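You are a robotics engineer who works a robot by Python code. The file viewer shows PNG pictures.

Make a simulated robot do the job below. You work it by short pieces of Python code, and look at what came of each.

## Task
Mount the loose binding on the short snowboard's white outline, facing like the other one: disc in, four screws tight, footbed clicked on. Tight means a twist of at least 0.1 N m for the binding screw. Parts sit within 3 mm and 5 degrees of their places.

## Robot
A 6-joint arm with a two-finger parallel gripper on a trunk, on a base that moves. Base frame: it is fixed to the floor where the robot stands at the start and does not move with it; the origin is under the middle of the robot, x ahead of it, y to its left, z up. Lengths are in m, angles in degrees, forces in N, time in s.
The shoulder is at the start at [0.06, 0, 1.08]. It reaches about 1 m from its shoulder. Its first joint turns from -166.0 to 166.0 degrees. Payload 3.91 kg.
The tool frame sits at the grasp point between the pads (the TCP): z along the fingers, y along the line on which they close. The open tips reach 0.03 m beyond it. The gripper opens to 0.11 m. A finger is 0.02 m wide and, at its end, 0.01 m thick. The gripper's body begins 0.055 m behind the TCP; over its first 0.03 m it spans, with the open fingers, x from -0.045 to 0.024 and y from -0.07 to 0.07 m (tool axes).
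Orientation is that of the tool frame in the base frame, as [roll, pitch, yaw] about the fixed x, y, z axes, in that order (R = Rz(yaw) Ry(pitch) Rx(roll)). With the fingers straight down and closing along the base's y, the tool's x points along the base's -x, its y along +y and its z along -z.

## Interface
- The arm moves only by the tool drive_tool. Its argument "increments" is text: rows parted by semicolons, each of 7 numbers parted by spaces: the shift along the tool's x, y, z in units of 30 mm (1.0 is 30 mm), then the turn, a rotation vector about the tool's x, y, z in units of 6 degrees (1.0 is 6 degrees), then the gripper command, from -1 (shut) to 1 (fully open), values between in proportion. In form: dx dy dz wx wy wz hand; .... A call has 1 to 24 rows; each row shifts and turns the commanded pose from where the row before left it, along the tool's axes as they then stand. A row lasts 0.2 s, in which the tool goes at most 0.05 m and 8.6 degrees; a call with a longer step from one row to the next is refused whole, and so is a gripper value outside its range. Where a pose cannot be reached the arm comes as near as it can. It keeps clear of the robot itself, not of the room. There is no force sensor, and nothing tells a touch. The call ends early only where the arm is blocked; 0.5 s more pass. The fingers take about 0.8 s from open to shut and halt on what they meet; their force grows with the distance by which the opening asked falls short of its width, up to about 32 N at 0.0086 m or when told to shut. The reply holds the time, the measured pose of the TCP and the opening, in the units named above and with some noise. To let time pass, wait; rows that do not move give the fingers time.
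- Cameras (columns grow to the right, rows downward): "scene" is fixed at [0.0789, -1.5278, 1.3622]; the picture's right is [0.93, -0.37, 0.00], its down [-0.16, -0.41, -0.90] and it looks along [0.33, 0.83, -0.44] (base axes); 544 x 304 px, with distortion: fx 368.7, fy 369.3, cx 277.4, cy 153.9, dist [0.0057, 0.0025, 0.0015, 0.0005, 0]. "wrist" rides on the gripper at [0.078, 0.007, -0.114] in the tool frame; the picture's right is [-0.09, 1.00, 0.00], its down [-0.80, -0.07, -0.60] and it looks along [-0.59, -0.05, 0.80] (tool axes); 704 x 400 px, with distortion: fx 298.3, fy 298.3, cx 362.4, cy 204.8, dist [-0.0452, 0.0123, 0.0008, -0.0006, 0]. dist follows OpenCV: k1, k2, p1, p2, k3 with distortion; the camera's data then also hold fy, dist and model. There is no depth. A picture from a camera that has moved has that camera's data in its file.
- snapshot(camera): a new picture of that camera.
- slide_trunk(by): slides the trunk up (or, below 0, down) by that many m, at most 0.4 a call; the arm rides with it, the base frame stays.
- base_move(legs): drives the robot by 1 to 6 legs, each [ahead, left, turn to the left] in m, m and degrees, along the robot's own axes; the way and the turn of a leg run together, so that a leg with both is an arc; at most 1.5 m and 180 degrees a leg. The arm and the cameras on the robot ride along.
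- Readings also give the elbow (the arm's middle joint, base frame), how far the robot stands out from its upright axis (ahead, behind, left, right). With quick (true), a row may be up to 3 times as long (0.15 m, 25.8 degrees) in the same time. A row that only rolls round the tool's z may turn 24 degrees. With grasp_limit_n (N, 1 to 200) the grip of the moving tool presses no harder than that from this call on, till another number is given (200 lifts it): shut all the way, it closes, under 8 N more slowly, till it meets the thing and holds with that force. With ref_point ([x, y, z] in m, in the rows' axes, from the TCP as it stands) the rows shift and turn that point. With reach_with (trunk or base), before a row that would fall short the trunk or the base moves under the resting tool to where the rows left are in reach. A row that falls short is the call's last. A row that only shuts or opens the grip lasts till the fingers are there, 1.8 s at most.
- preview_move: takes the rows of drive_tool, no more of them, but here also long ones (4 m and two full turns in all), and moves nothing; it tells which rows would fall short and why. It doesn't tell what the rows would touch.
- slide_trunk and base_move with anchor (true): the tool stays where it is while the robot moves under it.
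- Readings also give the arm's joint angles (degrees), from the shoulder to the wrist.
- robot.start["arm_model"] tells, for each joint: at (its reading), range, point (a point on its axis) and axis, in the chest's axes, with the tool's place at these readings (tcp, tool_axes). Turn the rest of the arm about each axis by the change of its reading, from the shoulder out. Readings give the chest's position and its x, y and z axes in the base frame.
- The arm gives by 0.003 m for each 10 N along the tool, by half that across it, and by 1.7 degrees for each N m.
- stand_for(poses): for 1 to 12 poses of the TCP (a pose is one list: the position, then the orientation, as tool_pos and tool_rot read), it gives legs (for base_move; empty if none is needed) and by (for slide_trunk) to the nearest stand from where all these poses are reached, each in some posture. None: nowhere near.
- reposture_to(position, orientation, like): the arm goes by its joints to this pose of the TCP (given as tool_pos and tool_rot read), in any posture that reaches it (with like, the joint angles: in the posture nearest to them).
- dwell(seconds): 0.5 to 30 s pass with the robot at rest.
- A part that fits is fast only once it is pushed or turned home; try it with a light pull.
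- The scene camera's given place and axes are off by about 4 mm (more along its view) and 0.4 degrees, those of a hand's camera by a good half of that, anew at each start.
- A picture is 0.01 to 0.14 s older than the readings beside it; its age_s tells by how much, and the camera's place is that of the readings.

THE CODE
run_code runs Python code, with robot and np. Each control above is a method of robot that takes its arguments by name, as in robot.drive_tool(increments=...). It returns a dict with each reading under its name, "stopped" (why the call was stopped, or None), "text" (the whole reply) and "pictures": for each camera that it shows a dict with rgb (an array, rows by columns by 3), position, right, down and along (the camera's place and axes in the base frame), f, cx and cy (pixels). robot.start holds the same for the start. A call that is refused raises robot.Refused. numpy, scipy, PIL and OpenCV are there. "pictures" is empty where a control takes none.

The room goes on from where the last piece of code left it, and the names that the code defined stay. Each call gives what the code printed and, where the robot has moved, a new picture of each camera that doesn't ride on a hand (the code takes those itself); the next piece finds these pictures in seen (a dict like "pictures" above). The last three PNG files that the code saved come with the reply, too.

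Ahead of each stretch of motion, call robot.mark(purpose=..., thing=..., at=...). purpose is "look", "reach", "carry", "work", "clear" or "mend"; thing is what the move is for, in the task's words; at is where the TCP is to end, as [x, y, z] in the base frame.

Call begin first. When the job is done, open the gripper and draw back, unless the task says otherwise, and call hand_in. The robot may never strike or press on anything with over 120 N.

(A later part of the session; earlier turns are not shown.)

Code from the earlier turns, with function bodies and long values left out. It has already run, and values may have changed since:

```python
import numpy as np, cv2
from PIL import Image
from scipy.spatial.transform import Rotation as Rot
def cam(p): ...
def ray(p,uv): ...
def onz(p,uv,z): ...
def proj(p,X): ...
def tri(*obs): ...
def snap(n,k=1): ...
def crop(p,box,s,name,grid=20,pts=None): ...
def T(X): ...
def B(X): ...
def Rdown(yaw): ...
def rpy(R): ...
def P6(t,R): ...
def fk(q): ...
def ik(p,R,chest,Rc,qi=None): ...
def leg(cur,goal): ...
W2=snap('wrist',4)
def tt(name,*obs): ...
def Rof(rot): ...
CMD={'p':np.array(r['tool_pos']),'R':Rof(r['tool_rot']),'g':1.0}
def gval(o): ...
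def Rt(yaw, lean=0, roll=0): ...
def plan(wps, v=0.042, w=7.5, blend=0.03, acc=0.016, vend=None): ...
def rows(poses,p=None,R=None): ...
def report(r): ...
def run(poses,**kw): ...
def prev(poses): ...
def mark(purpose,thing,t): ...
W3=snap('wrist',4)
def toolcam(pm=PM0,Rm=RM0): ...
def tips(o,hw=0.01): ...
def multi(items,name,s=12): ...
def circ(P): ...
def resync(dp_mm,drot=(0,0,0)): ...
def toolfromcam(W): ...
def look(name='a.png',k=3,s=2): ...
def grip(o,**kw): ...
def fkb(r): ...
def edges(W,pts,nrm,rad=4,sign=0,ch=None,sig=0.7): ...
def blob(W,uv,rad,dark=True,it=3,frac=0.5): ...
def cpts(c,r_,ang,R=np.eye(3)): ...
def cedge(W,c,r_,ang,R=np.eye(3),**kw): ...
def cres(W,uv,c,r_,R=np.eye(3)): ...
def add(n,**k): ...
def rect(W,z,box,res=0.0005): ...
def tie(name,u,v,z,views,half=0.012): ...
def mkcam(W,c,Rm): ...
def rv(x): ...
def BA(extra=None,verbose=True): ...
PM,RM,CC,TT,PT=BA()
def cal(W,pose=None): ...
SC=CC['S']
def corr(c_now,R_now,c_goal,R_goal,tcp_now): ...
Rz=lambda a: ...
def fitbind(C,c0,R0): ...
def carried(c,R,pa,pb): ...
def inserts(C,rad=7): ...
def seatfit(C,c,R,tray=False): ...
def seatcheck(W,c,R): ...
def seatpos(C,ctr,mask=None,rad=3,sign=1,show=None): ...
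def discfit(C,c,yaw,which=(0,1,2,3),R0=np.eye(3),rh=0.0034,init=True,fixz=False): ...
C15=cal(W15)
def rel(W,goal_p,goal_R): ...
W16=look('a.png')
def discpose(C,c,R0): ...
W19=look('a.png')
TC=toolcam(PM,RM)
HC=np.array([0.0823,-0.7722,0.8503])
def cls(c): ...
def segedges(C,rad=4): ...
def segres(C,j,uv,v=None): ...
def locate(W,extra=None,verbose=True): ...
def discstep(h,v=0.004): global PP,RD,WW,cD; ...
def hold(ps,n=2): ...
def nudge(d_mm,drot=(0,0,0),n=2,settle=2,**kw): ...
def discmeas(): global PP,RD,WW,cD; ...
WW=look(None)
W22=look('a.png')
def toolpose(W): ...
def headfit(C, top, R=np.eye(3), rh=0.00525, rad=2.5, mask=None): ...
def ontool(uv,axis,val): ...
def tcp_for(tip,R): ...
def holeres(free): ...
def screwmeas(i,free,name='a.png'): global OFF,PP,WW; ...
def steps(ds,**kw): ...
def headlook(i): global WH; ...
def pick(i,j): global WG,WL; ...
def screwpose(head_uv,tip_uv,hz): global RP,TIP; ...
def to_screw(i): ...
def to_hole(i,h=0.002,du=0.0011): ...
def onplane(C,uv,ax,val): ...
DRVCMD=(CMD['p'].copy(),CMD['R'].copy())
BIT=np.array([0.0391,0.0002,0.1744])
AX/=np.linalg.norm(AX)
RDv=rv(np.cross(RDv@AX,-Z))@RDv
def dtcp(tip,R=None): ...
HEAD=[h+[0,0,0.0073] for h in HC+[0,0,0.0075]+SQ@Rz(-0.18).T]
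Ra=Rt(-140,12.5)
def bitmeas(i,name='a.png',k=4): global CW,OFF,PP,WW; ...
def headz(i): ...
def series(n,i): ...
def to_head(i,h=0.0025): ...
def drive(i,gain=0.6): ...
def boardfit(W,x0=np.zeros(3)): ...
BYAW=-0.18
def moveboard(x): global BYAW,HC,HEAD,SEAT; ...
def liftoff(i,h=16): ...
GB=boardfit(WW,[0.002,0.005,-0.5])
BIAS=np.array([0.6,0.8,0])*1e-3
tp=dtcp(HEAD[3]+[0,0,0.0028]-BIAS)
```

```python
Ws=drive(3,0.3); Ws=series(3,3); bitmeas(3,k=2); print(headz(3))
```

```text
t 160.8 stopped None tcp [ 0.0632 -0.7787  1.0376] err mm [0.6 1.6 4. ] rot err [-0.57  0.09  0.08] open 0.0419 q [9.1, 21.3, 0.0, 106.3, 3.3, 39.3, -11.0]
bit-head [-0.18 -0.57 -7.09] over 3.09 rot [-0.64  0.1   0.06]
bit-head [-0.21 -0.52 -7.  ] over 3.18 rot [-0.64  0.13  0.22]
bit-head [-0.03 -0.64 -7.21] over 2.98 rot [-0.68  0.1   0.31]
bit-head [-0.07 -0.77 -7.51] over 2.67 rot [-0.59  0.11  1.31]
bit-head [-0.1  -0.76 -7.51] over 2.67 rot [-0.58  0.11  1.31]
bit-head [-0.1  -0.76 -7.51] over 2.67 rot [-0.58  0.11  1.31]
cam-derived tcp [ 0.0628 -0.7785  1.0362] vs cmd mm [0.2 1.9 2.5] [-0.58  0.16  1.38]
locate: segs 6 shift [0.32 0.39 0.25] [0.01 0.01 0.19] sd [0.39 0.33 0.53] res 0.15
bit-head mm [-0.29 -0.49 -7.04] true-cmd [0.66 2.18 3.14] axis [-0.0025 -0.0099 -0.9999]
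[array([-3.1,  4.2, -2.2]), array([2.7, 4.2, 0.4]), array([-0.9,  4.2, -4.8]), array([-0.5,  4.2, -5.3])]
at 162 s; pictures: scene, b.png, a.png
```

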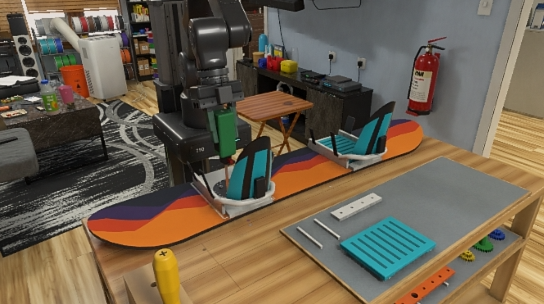

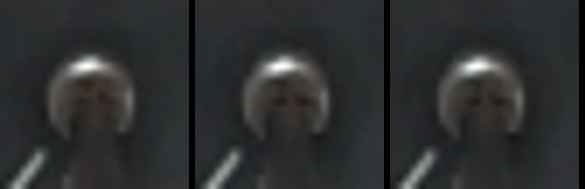

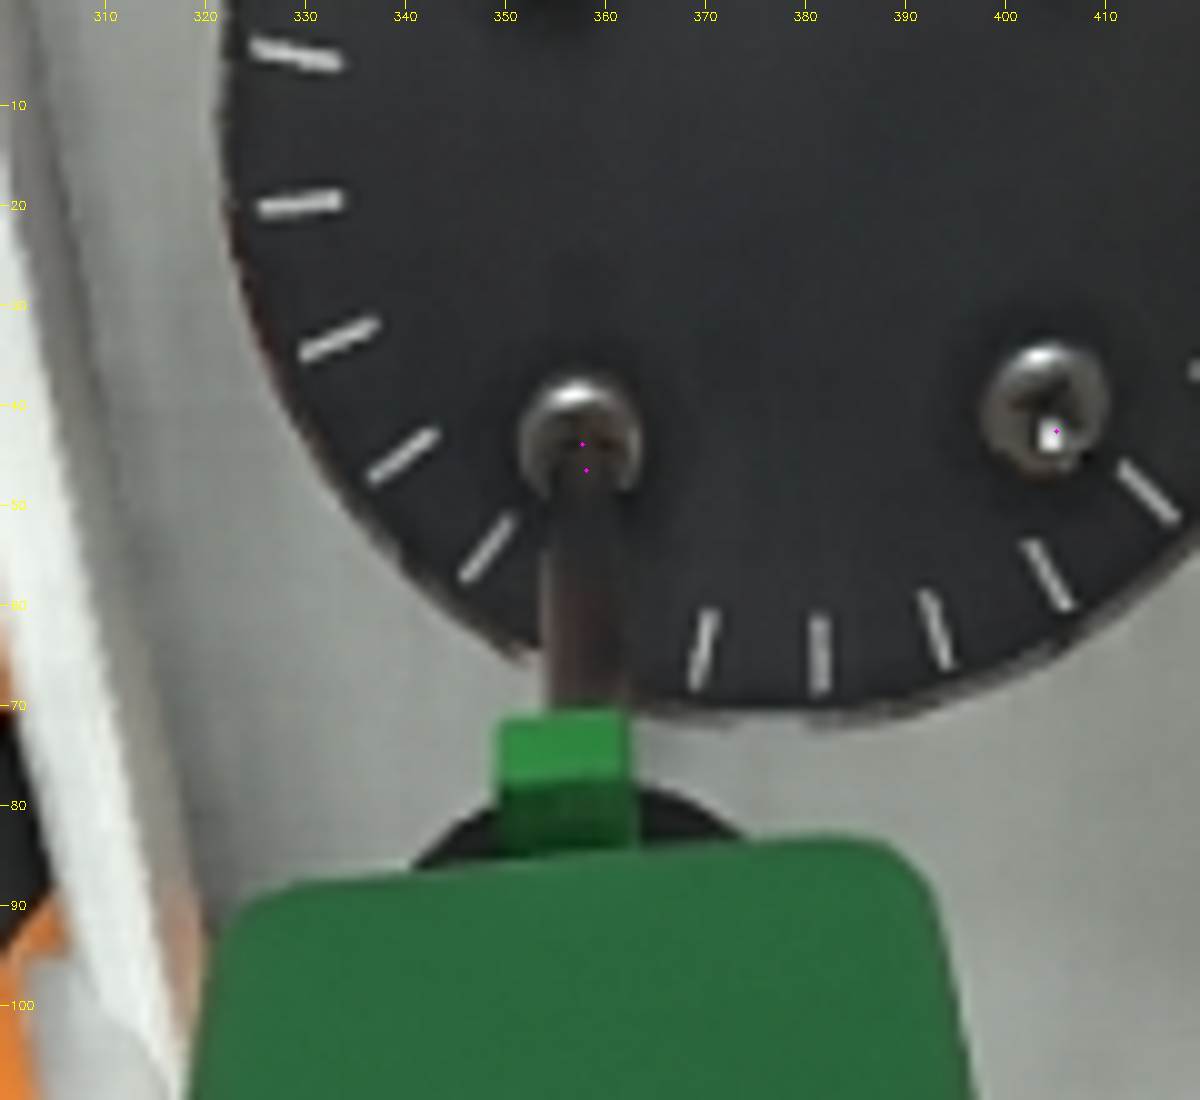

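```python
mark('clear','screw',dtcp(HEAD[3]+[0,0,0.012]))
tip0=T(CMD['p'])+T(CMD['R']@BIT)
def Ru(a): return rv(np.radians([0,0,a]))@RDv
r=run([(B(dtcp(tip0+[0,0,dz*1e-3],Ru(a))),Ru(a),-1) for dz,a in ((1.0,.5),(2,1.0),(2.8,1.4),(3.2,1.4),(3.2,1.4))])
bitmeas(3,k=1); boardfit(WW)
r=run([(B(dtcp(tip0+[0,0,dz*1e-3],Ru(1.4))),Ru(1.4),-1) for dz in (4,5.5,8,12,17,22)])
bitmeas(3,k=2); GB=boardfit(WW)
```

```text
t 162.9 stopped None tcp [ 0.0635 -0.7789  1.0376] err mm [0.9 1.4 0.8] rot err [-0.57  0.17  0.85] open 0.0419 q [9.3, 21.2, 0.0, 106.1, 3.9, 39.5, -13.8]
cam-derived tcp [ 0.0636 -0.7781  1.0366] vs cmd mm [ 1.   2.3 -0.2] [-0.65  0.13  0.89]
locate: segs 7 shift [-0.13  0.23 -0.07] [ 0.01  0.   -0.  ] sd [0.39 0.29 0.47] res 0.09
bit-head mm [-0.07 -0.56 -7.05] true-cmd [ 0.87  2.3  -0.07] axis [-0.0025 -0.0109 -0.9999]
board shift mm [ 0.21 -0.3 ] yaw 0.0 dz 0.0 segs 7 0.1
t 164.7 stopped None tcp [ 0.0648 -0.7785  1.0573] err mm [2.3 1.8 1.7] rot err [-0.07 -0.02 -0.3 ] open 0.0419 q [9.1, 19.2, 0.0, 104.6, 3.6, 43.5, -12.2]
cam-derived tcp [ 0.0645 -0.7786  1.057 ] vs cmd mm [1.9 1.8 1.4] [-0.24 -0.13 -0.18]
locate: segs 6 shift [-0.5  -2.98  0.44] [-0.03  0.02  0.26] sd [0.43 0.42 0.71] res 0.18
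bit-head mm [ 1.26 -2.83 13.71] true-cmd [ 1.5  -1.21  1.9 ] axis [ 0.0015 -0.0039 -1.    ]
board shift mm [0.37 3.25] yaw -0.34 dz -0.08 segs 6 0.12
at 165 s; pictures: scene, a.png
```

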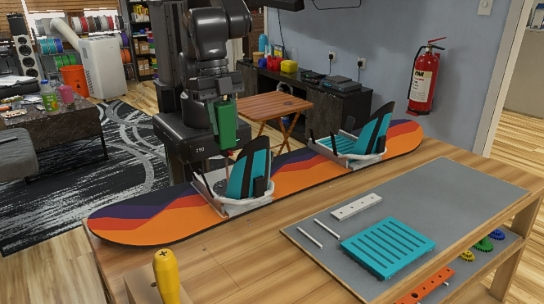

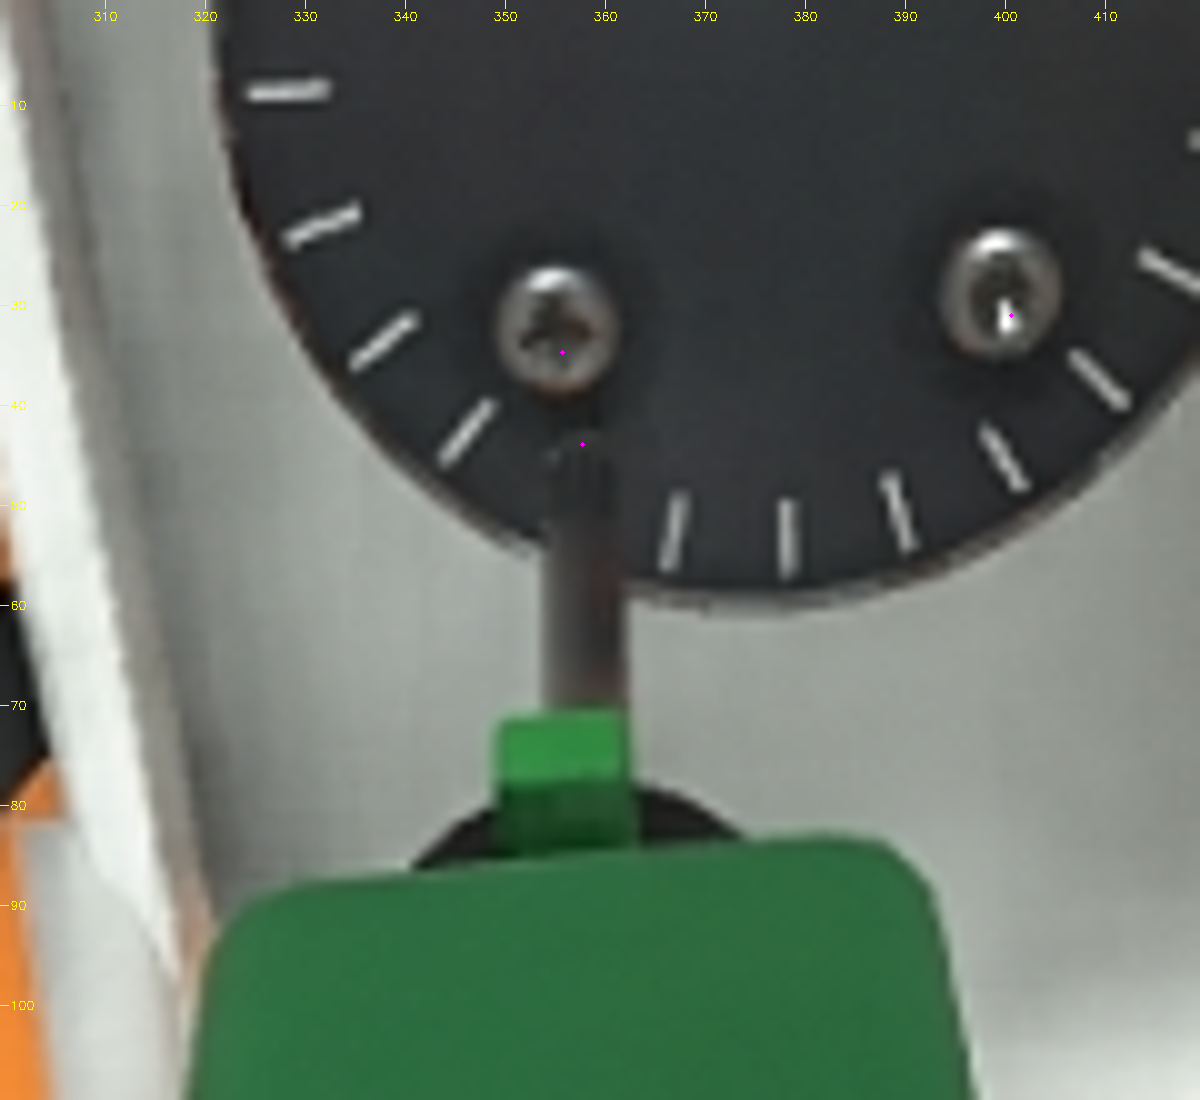

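```python
moveboard(GB); print(HC,BYAW)
RS_=DRVCMD[1]@Rot.from_euler('y',-0.7,degrees=True).as_matrix(); print(T(RS_@AX))
HOLE_D=np.array([-0.2050,-1.0238,0.91])
mark('carry','screwdriver',T(DRVCMD[0]))
tip0=T(CMD['p'])+T(CMD['R']@BIT)
ps=plan([(dtcp([tip0[0],tip0[1]+.01,0.985]),RDv),(dtcp([0.0,-0.755,0.985]),RDv),(dtcp([-0.115,-0.89,0.978],Ra),Ra),(dtcp(HOLE_D+[0.002,0.003,0.028],RS_),RS_),(dtcp(HOLE_D+[0.0005,-0.001,0.006],RS_),RS_)],blend=0.02,acc=0.012,vend=0.005); print(len(ps)); prev(ps)
r=run(ps)
W37=look(None,4); C37=cal(W37); p,R=toolpose(W37); tipw=T(p+R@BIT); print(tipw,T(R@AX))
crop(W37,(325,15,395,85),12,'a.png',10,np.r_[proj(TC,BIT),proj(C37,B(HOLE_D))]); S37=snap('scene',6); crop(S37,(135,262,170,296),22,'b.png',5)
```

```text
[ 0.0846 -0.7572  0.8503] -1.5997578150757636
[ 0.0022  0.003  -1.    ]
22
every row is in reach
t 170.3 stopped None tcp [-0.2036 -1.0221  1.0954] err mm [0.7 2.5 0.7] rot err [ 0.1  -0.3   0.08] open 0.0419 q [22.6, 63.1, 0.0, 24.5, -11.3, 87.2, 65.9]
cam-derived tcp [-0.2046 -1.0221  1.0949] vs cmd mm [-0.3  2.5  0.2] [-0.06 -0.28  0.16]
[-0.2036 -1.0224  0.9163] [ 0.0072  0.0026 -1.    ]
at 170 s; pictures: scene, a.png, b.png
```

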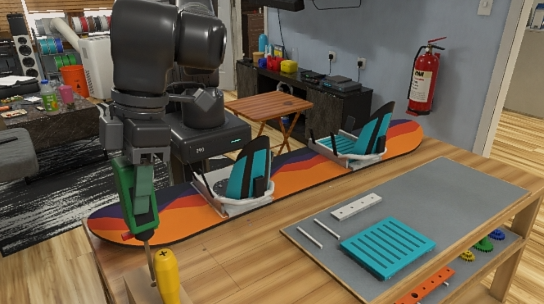

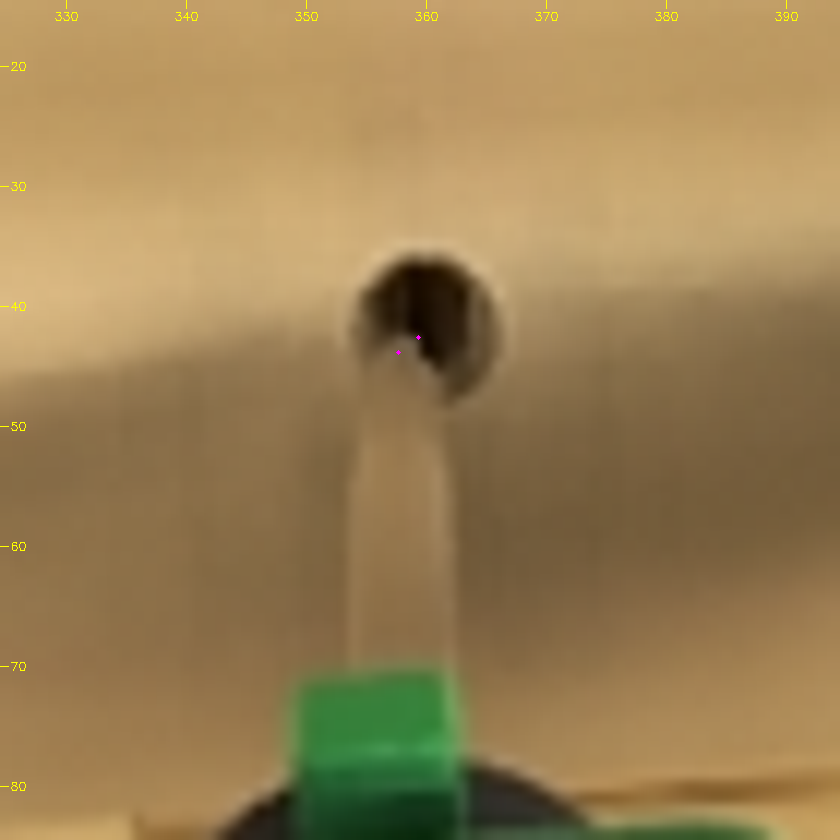

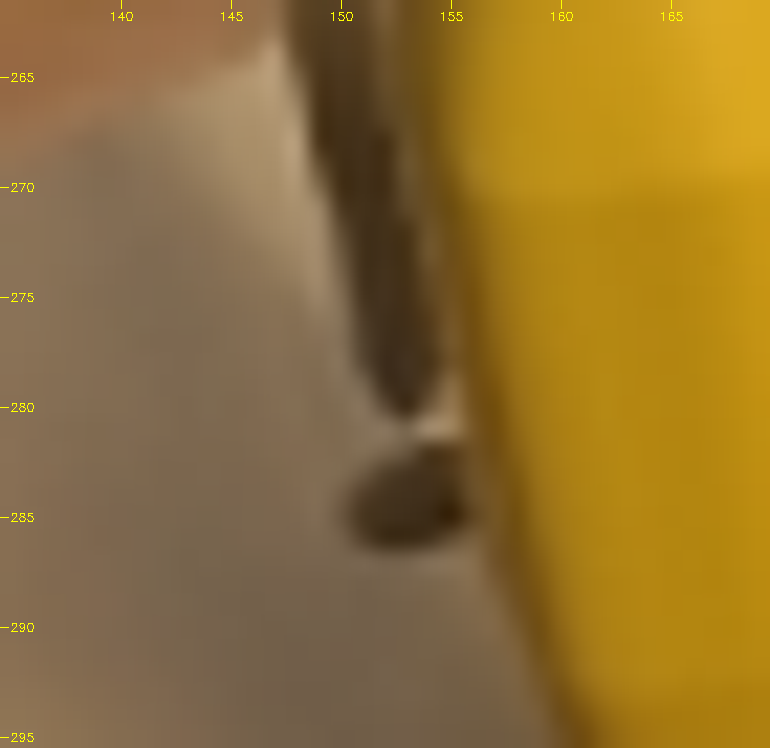

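```python
t0=T(CMD['p']); d=np.array([-0.7,-1.4,0])*1e-3
r=run(plan([(t0+d+[0,0,-0.003],CMD['R']),(t0+d+[0,0,-0.068],CMD['R'])],v=0.014,blend=0.002,acc=0.004,vend=0.003))
W38=look(None); p,R=toolpose(W38); print(T(p+R@BIT))
if T(p+R@BIT)[2]<0.851:
    mark('clear','screwdriver',[-0.185,-1.02,1.12]); r=grip(0.062)
W39=look('a.png')
```

```text
t 172.4 stopped None tcp [-0.206  -1.0243  1.0277] err mm [-1.   1.7  1. ] rot err [ 0.  -0.3  0.1] open 0.0419 q [22.7, 65.4, 0.0, 30.7, -11.5, 78.7, 67.5]
cam-derived tcp [-0.2051 -1.0228  1.027 ] vs cmd mm [-0.1  3.2  0.2] [-0.11 -0.3   0.08]
[-0.2046 -1.0237  0.8484]
t 173.2 stopped None tcp [-0.2061 -1.0248  1.0279] err mm [-1.1  1.2  1.2] rot err [ 0.1  -0.4   0.08] open 0.0618 q [22.7, 65.6, 0.0, 30.4, -11.4, 79.0, 67.4]
cam-derived tcp [-0.2053 -1.0233  1.0263] vs cmd mm [-0.3  2.7 -0.4] [-0.01 -0.34  0.  ]
at 173 s; pictures: scene, a.png
```

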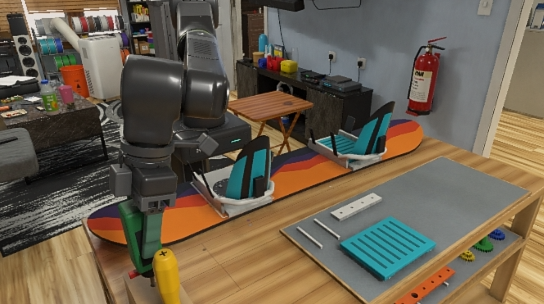

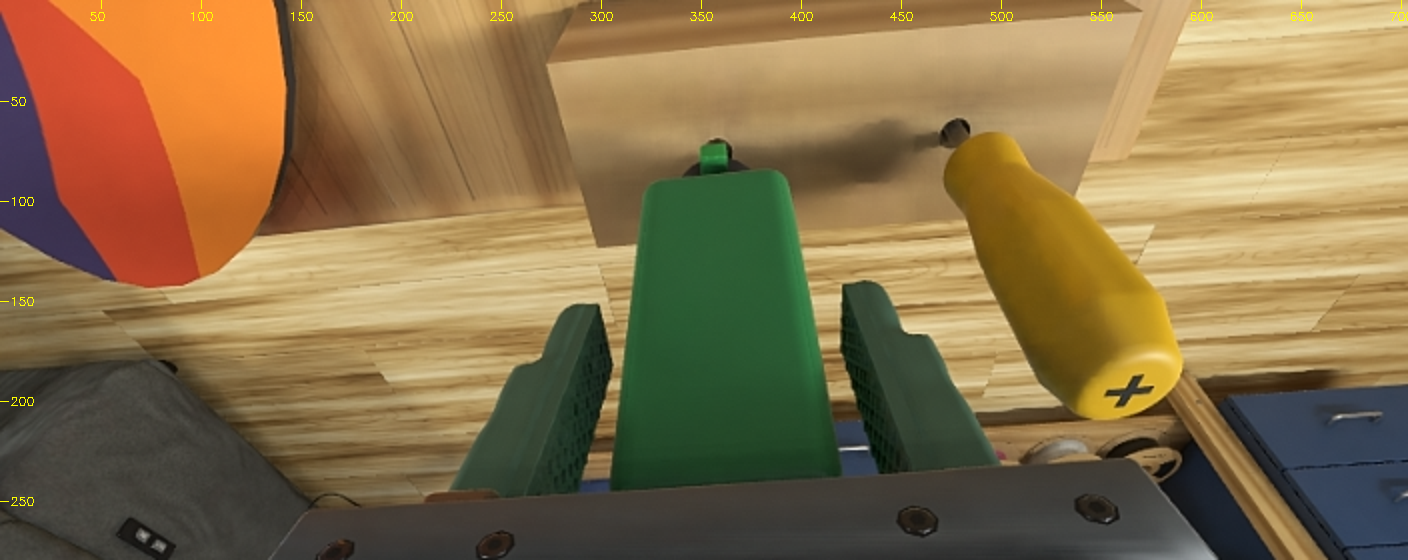

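```python
S39=snap('scene',12)
crop(S39,(330,205,450,290),12,'a.png',10)
C19=cal(W19); C16=cal(W16); C22=cal(W22)
tt('disc rail A near',(C22,(178,141)),(SC,(297.3,227.7)),(C19,(285,109)))
tt('disc rail A far',(C22,(229.5,236.5)),(SC,(321.3,246.3)))
tt('disc rail B near',(C22,(251,127)),(C19,(335,53.5)),(SC,(315.5,219)))
crop(W22,(105,85,300,245),7,'b.png',10)
def enh(W,g=0.5):
    p=dict(W); p['rgb']=(255*(W['rgb']/255.)**g).astype(np.uint8); return p
crop(enh(W19),(430,0,704,235),5,'c.png',20)
```

```text
disc rail A near [ 0.1216 -0.9901  0.8539] [0.0007, 0.0003, 0.0011]
disc rail A far [ 0.1201 -1.0693  0.8568] [0.0001, 0.0001]
disc rail B near [ 0.1721 -0.9903  0.856 ] [0.0016, 0.0003, 0.0018]
at 173 s; pictures: a.png, b.png, c.png
```

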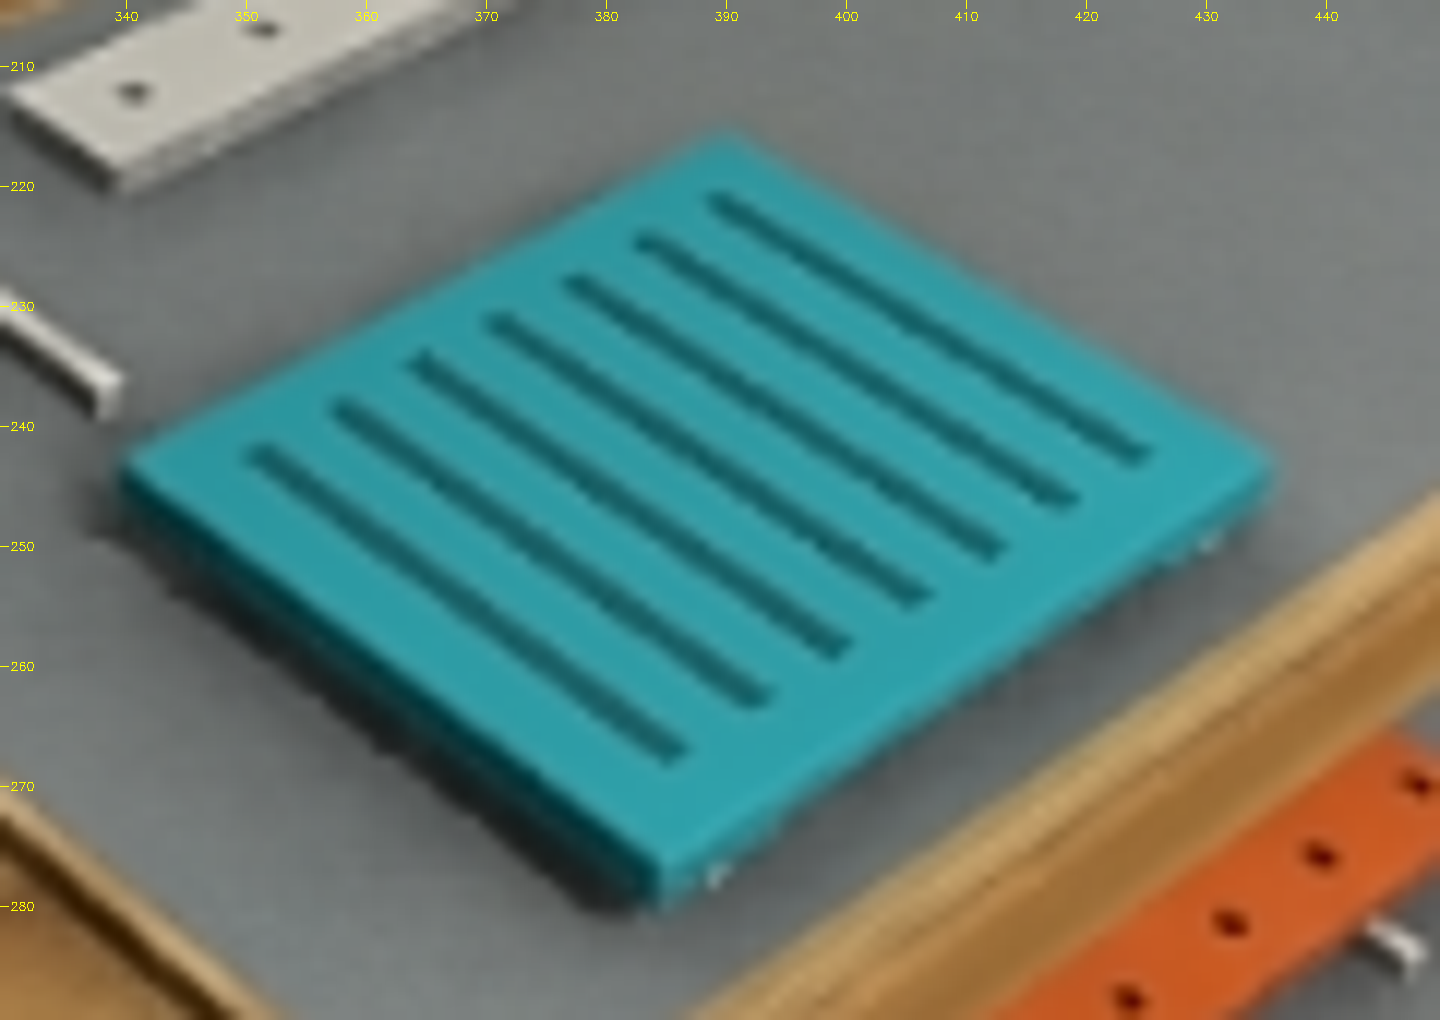

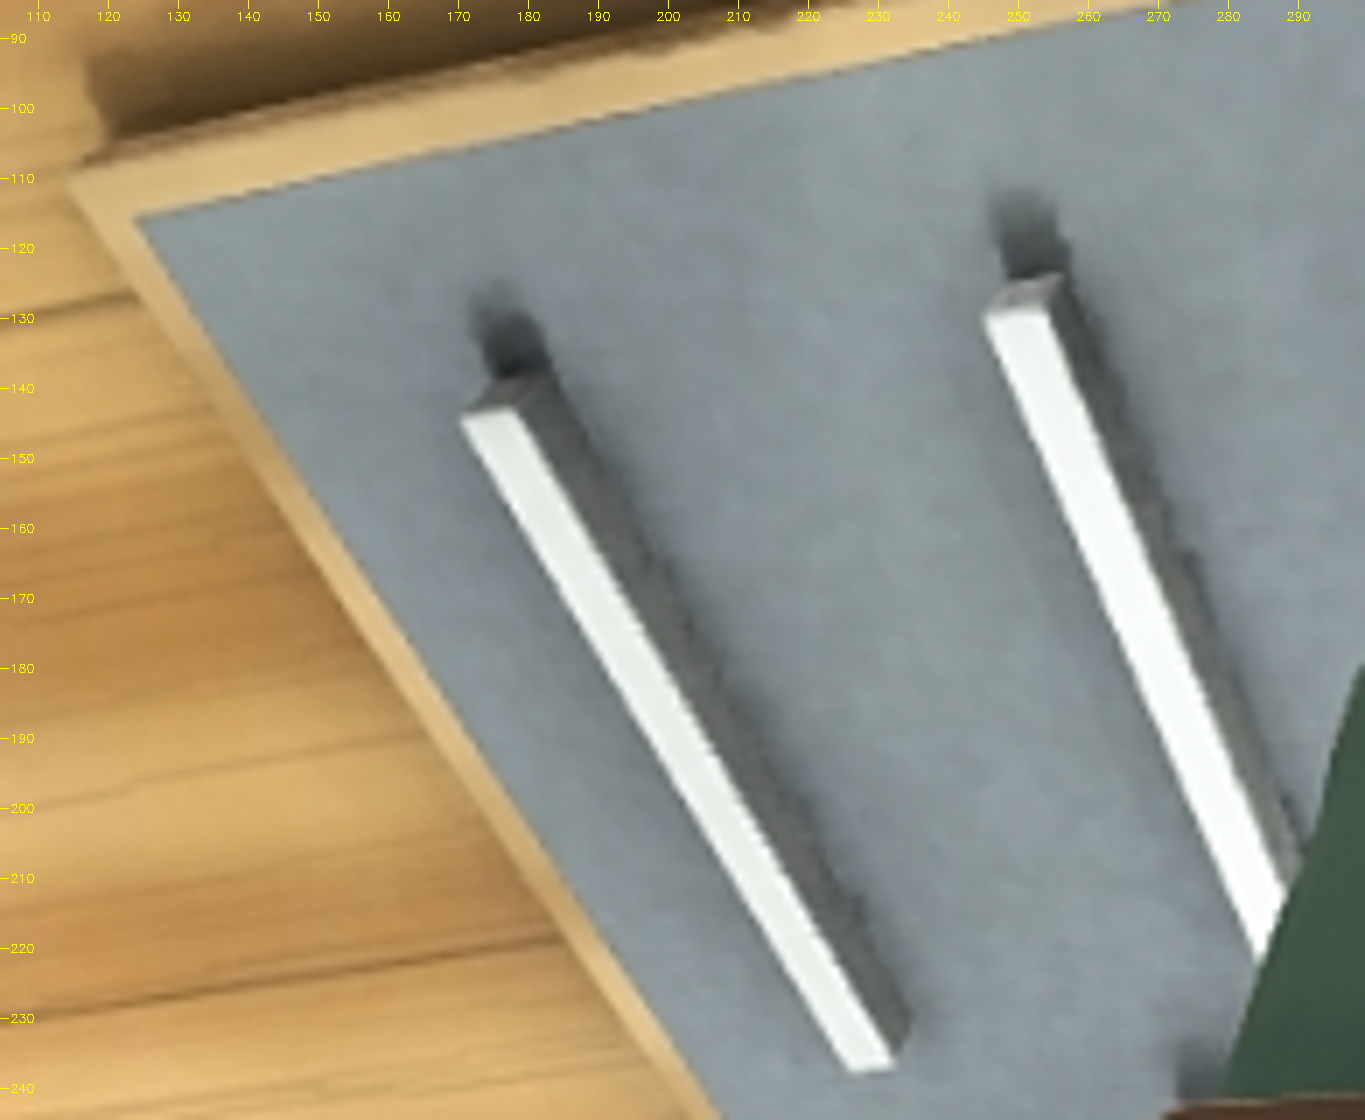

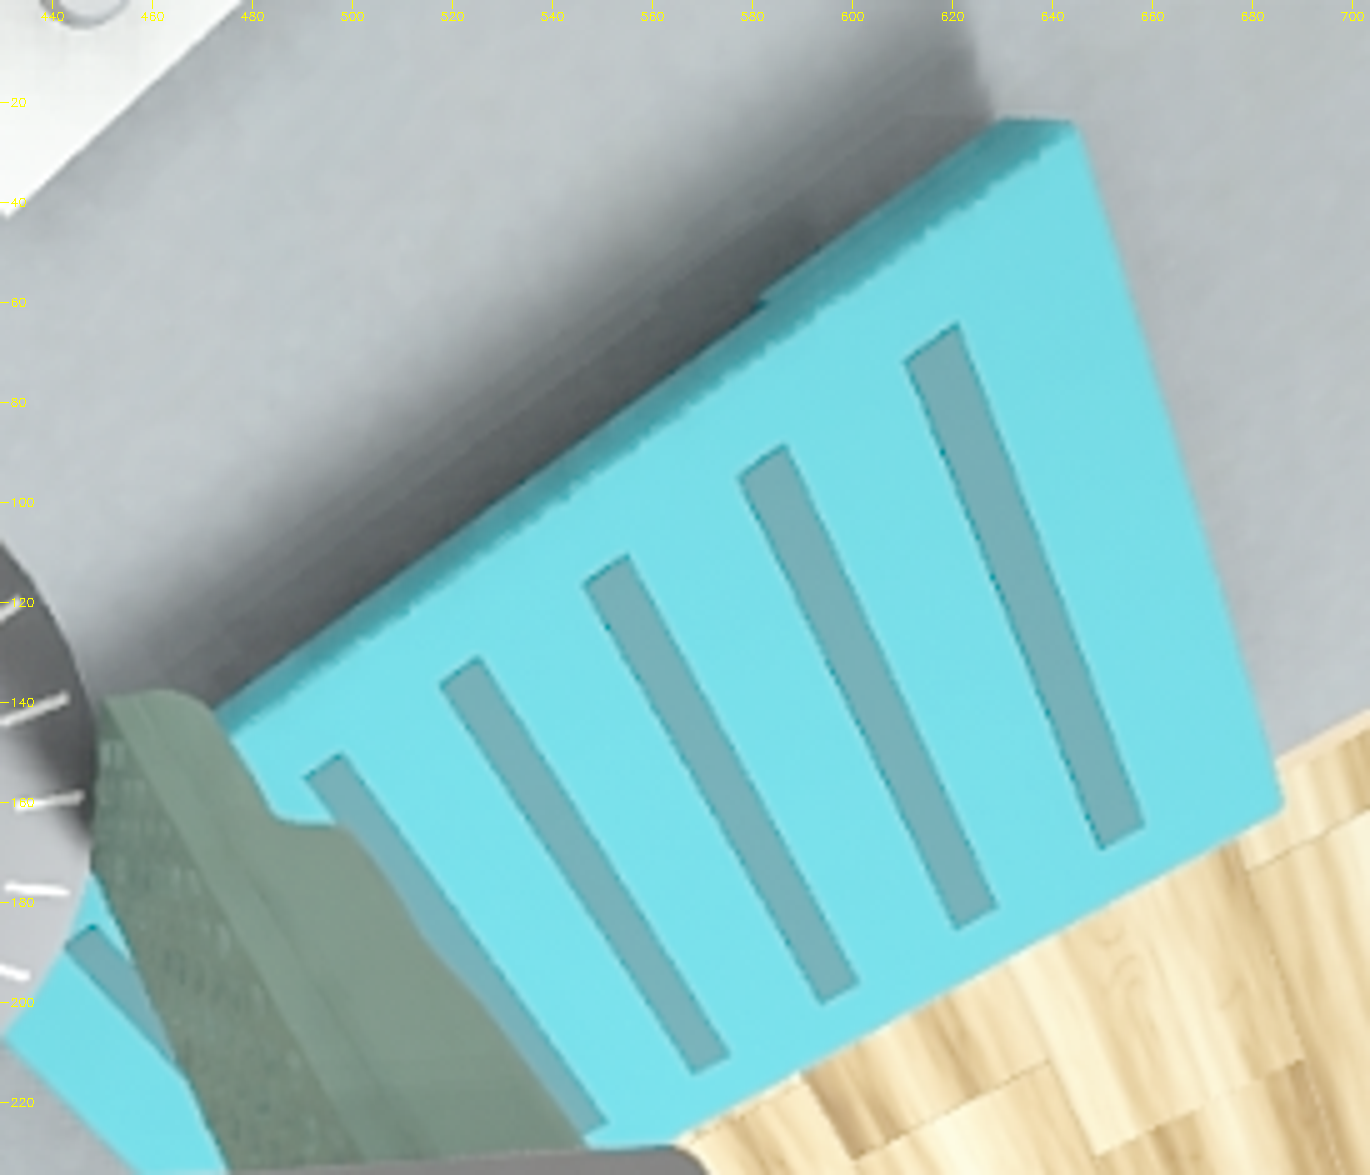

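```python
C3=CC['3']
tt('tray inner corner',(C22,(123.8,115.7)),(C19,(236.5,113.3)),(C15,(234.5,108.5)),(C16,(216.5,139)))
tt('groove7 a',(C19,(621,64.3)),(C15,(643.2,62.2)),(C3,(398.7,163.7)))
tt('groove7 b',(C19,(650,169.5)),(C15,(667,173.5)),(C3,(417,210.3)))
tt('corner top +u near',(C19,(645,25.5)),(C15,(671,20.5)),(C3,(406.7,151.7)),(SC,(390,215.5)))
tt('corner top +u far',(C19,(686.3,160.5)),(C3,(433,209.7)),(SC,(436,243.3)))
tt('corner top -u near',(C15,(420.7,195)),(C3,(309.7,194.3)),(SC,(339.5,243)))
tt('corner top -u far',(C3,(345,243.3)),(SC,(384.3,276.5)))
for nm,C,uv in (('19',C19,[(631,23),(581,59),(583,60.5),(645,25.5),(500,127),(500,133)]),('15',C15,[(655,17.7),(600.7,56.3),(602.3,58),(671,20.5),(452,162.3),(454,163.3),(418.7,186)])):
    print(nm,onplane(C,uv,1,-1.0938))
print('far side',onplane(SC,[(384.3,276.5),(384.5,280.3),(389,277.5),(430,249.7),(394,273.5),(423,253.5)],1,-1.2092))
print('near rail ends?',T(onz(SC,[(389,277.5),(430,249.7)],0.852)))
print('tray edges',T(onz(SC,[(387,289),(449,246),(330,272),(346,285)],0.849)))
print('table far edge',T(onz(SC,[(396,289),(449,251.5)],0.84)))
crop(enh(W3),(300,125,450,250),9,'a.png',10); crop(enh(W16),(415,130,500,240),10,'b.png',10); crop(enh(W2),(405,200,510,245),12,'c.png',10)
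```

```text
tray inner corner [ 0.0967 -0.9694  0.8527] [0.001, 0.0009, 0.0014, 0.0005]
groove7 a [ 0.2913 -1.1049  0.871 ] [0.0002, 0.0004, 0.0006]
groove7 b [ 0.2851 -1.1937  0.8718] [0.0003, 0.0001, 0.0002]
corner top +u near [ 0.3078 -1.0936  0.869 ] [0.0007, 0.0011, 0.0009, 0.0016]
corner top +u far [ 0.3078 -1.208   0.8672] [0.0014, 0.0004, 0.0011]
corner top -u near [ 0.1486 -1.0936  0.8679] [0.0013, 0.0003, 0.0012]
corner top -u far [ 0.1474 -1.207   0.8686] [0.0005, 0.0005]
19 [[ 0.308  -1.0938  0.8591]
 [ 0.2796 -1.0938  0.8584]
 [ 0.2791 -1.0938  0.8612]
 [ 0.3076 -1.0938  0.87  ]
 [ 0.2206 -1.0938  0.8668]
 [ 0.2181 -1.0938  0.8727]]
15 [[ 0.3084 -1.0938  0.8597]
 [ 0.28   -1.0938  0.8594]
 [ 0.2793 -1.0938  0.8618]
 [ 0.3075 -1.0938  0.8707]
 [ 0.1789 -1.0938  0.8584]
 [ 0.1798 -1.0938  0.861 ]
 [ 0.1502 -1.0938  0.8582]]
far side [[ 0.1432 -1.2092  0.8727]
 [ 0.1459 -1.2092  0.8621]
 [ 0.1586 -1.2092  0.8614]
 [ 0.2857 -1.2092  0.8617]
 [ 0.1724 -1.2092  0.8631]
 [ 0.2614 -1.2092  0.8644]]
near rail ends? [[ 0.1673 -1.2038  0.852 ]
 [ 0.2971 -1.2036  0.852 ]]
tray edges [[ 0.1446 -1.2179  0.849 ]
 [ 0.3428 -1.2184  0.849 ]
 [ 0.0906 -1.1269  0.849 ]
 [ 0.0917 -1.1678  0.849 ]]
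table far edge [[ 0.1659 -1.2227  0.84  ]
 [ 0.3383 -1.2231  0.84  ]]
at 173 s; pictures: a.png, b.png, c.png
```

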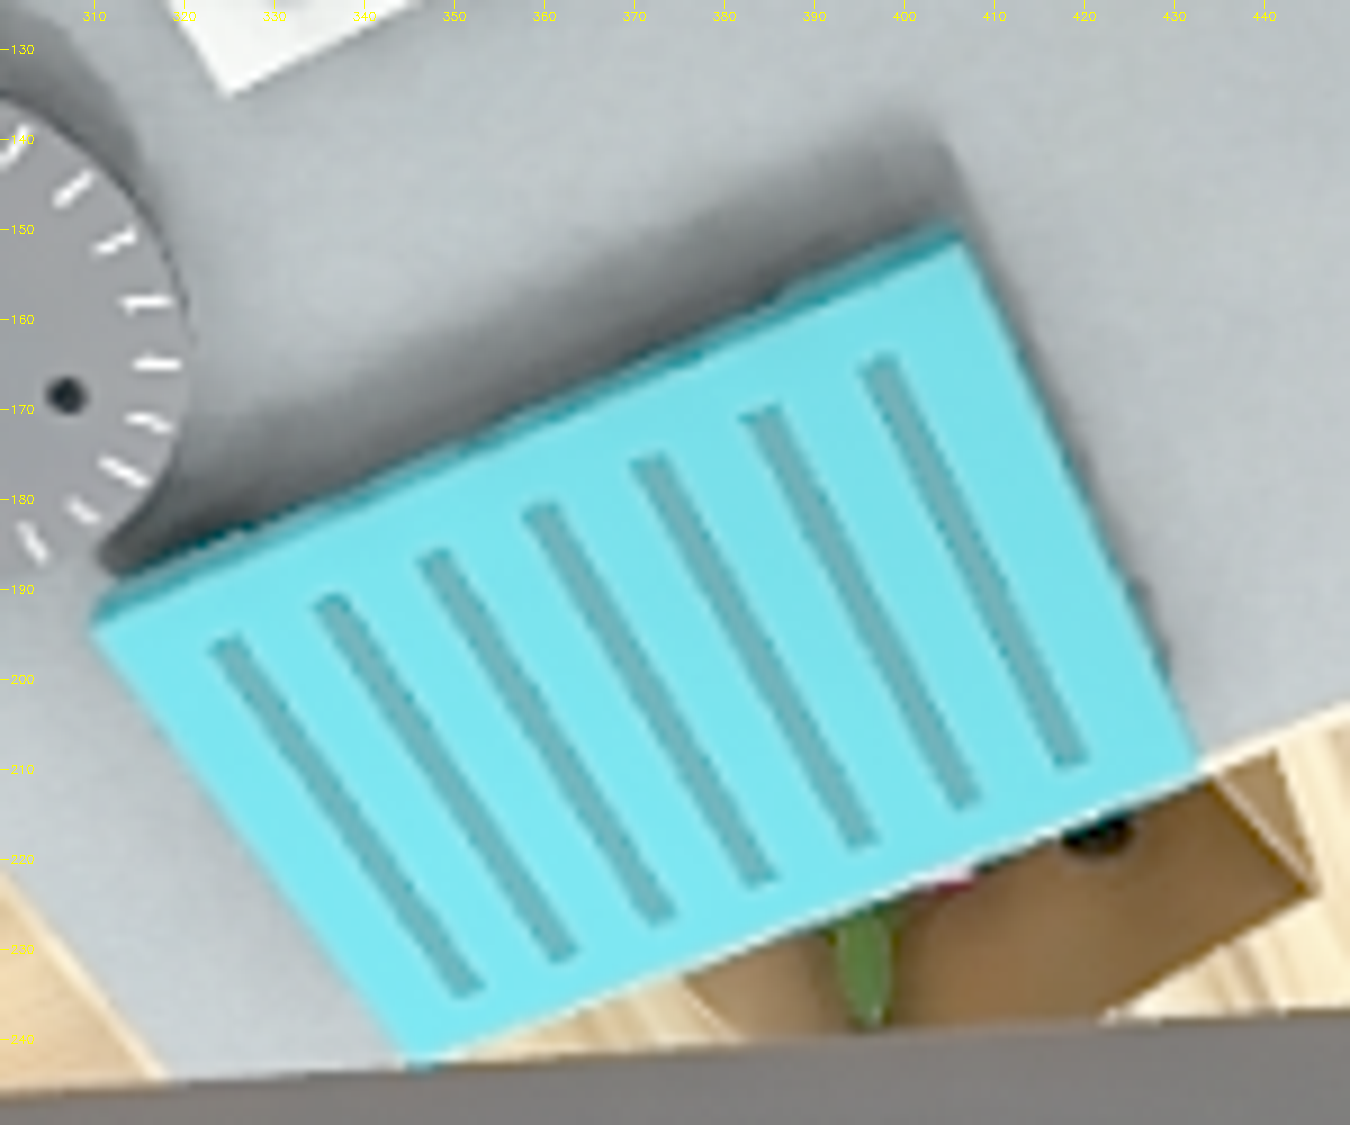

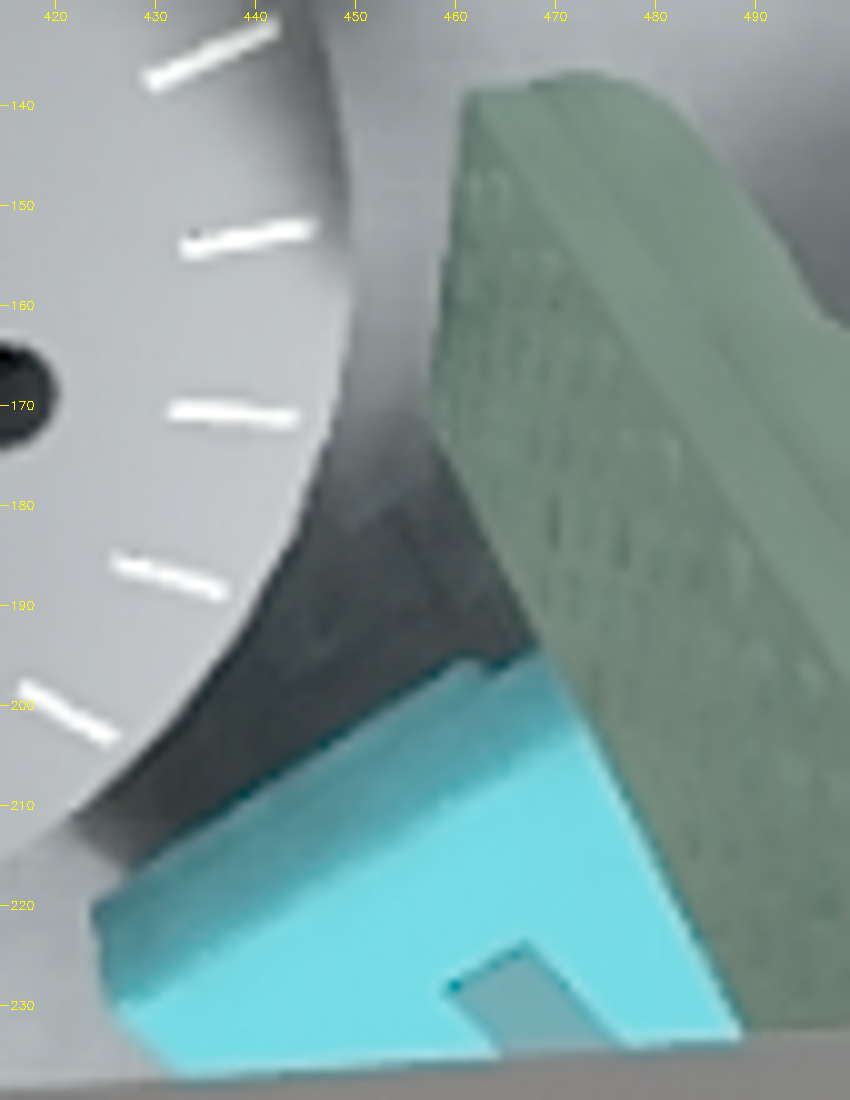

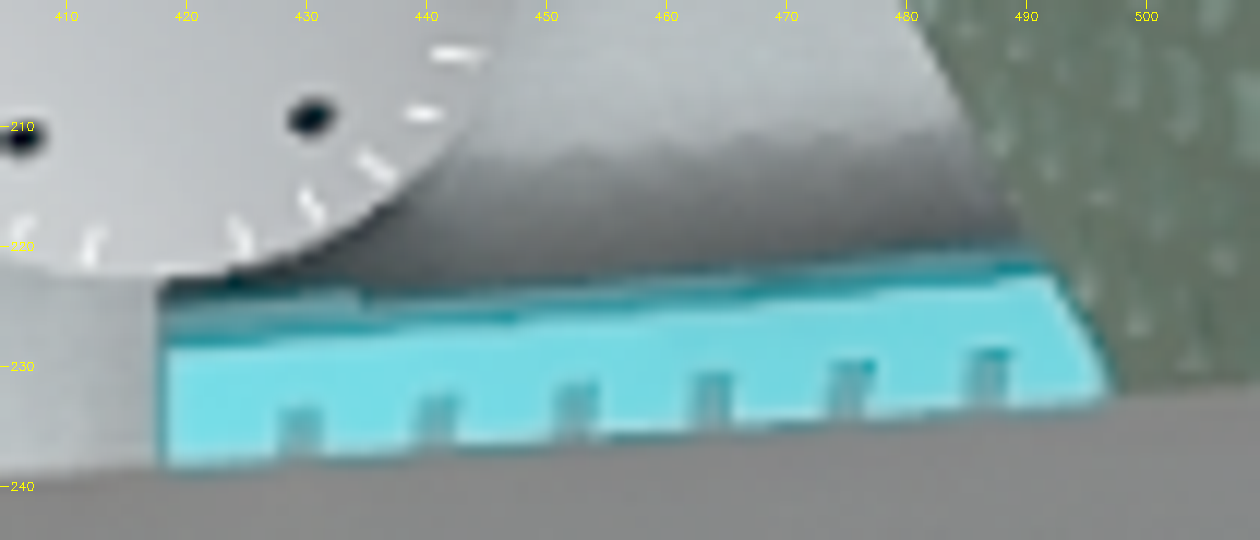

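```python
import inspect
S=snap('scene',8)
Image.fromarray(S['rgb']).resize((1632,912),Image.BICUBIC).save('s0.png')
print(proj(SC,B(np.array([[0.148,-1.094,0.87],[0.308,-1.208,0.87],[0.0846,-0.7572,0.86]]))))
W=look('w0.png')
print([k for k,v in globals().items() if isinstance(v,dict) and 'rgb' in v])
print(robot.start['text'][:3000])
```

```text
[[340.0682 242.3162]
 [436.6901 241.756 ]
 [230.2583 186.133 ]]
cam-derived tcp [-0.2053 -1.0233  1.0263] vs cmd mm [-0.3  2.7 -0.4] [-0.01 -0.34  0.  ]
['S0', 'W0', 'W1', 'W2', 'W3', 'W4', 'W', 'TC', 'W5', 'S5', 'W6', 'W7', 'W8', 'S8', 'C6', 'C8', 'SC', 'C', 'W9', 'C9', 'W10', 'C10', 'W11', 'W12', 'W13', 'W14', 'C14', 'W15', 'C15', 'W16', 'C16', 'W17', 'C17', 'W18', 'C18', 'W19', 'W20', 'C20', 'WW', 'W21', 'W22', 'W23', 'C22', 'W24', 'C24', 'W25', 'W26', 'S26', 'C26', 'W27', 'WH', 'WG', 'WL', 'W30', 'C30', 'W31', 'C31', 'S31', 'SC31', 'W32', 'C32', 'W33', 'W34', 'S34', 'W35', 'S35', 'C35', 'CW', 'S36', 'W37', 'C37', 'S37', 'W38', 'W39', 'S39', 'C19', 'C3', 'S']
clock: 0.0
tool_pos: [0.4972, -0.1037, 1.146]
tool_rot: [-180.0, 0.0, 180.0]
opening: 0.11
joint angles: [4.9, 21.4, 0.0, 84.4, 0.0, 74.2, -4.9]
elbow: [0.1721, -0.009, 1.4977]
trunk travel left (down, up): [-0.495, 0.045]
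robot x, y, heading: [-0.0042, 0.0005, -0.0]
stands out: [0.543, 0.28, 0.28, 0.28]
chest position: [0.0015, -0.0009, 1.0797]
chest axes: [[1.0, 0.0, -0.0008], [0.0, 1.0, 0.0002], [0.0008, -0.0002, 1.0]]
at 173 s; pictures: s0.png, w0.png
```

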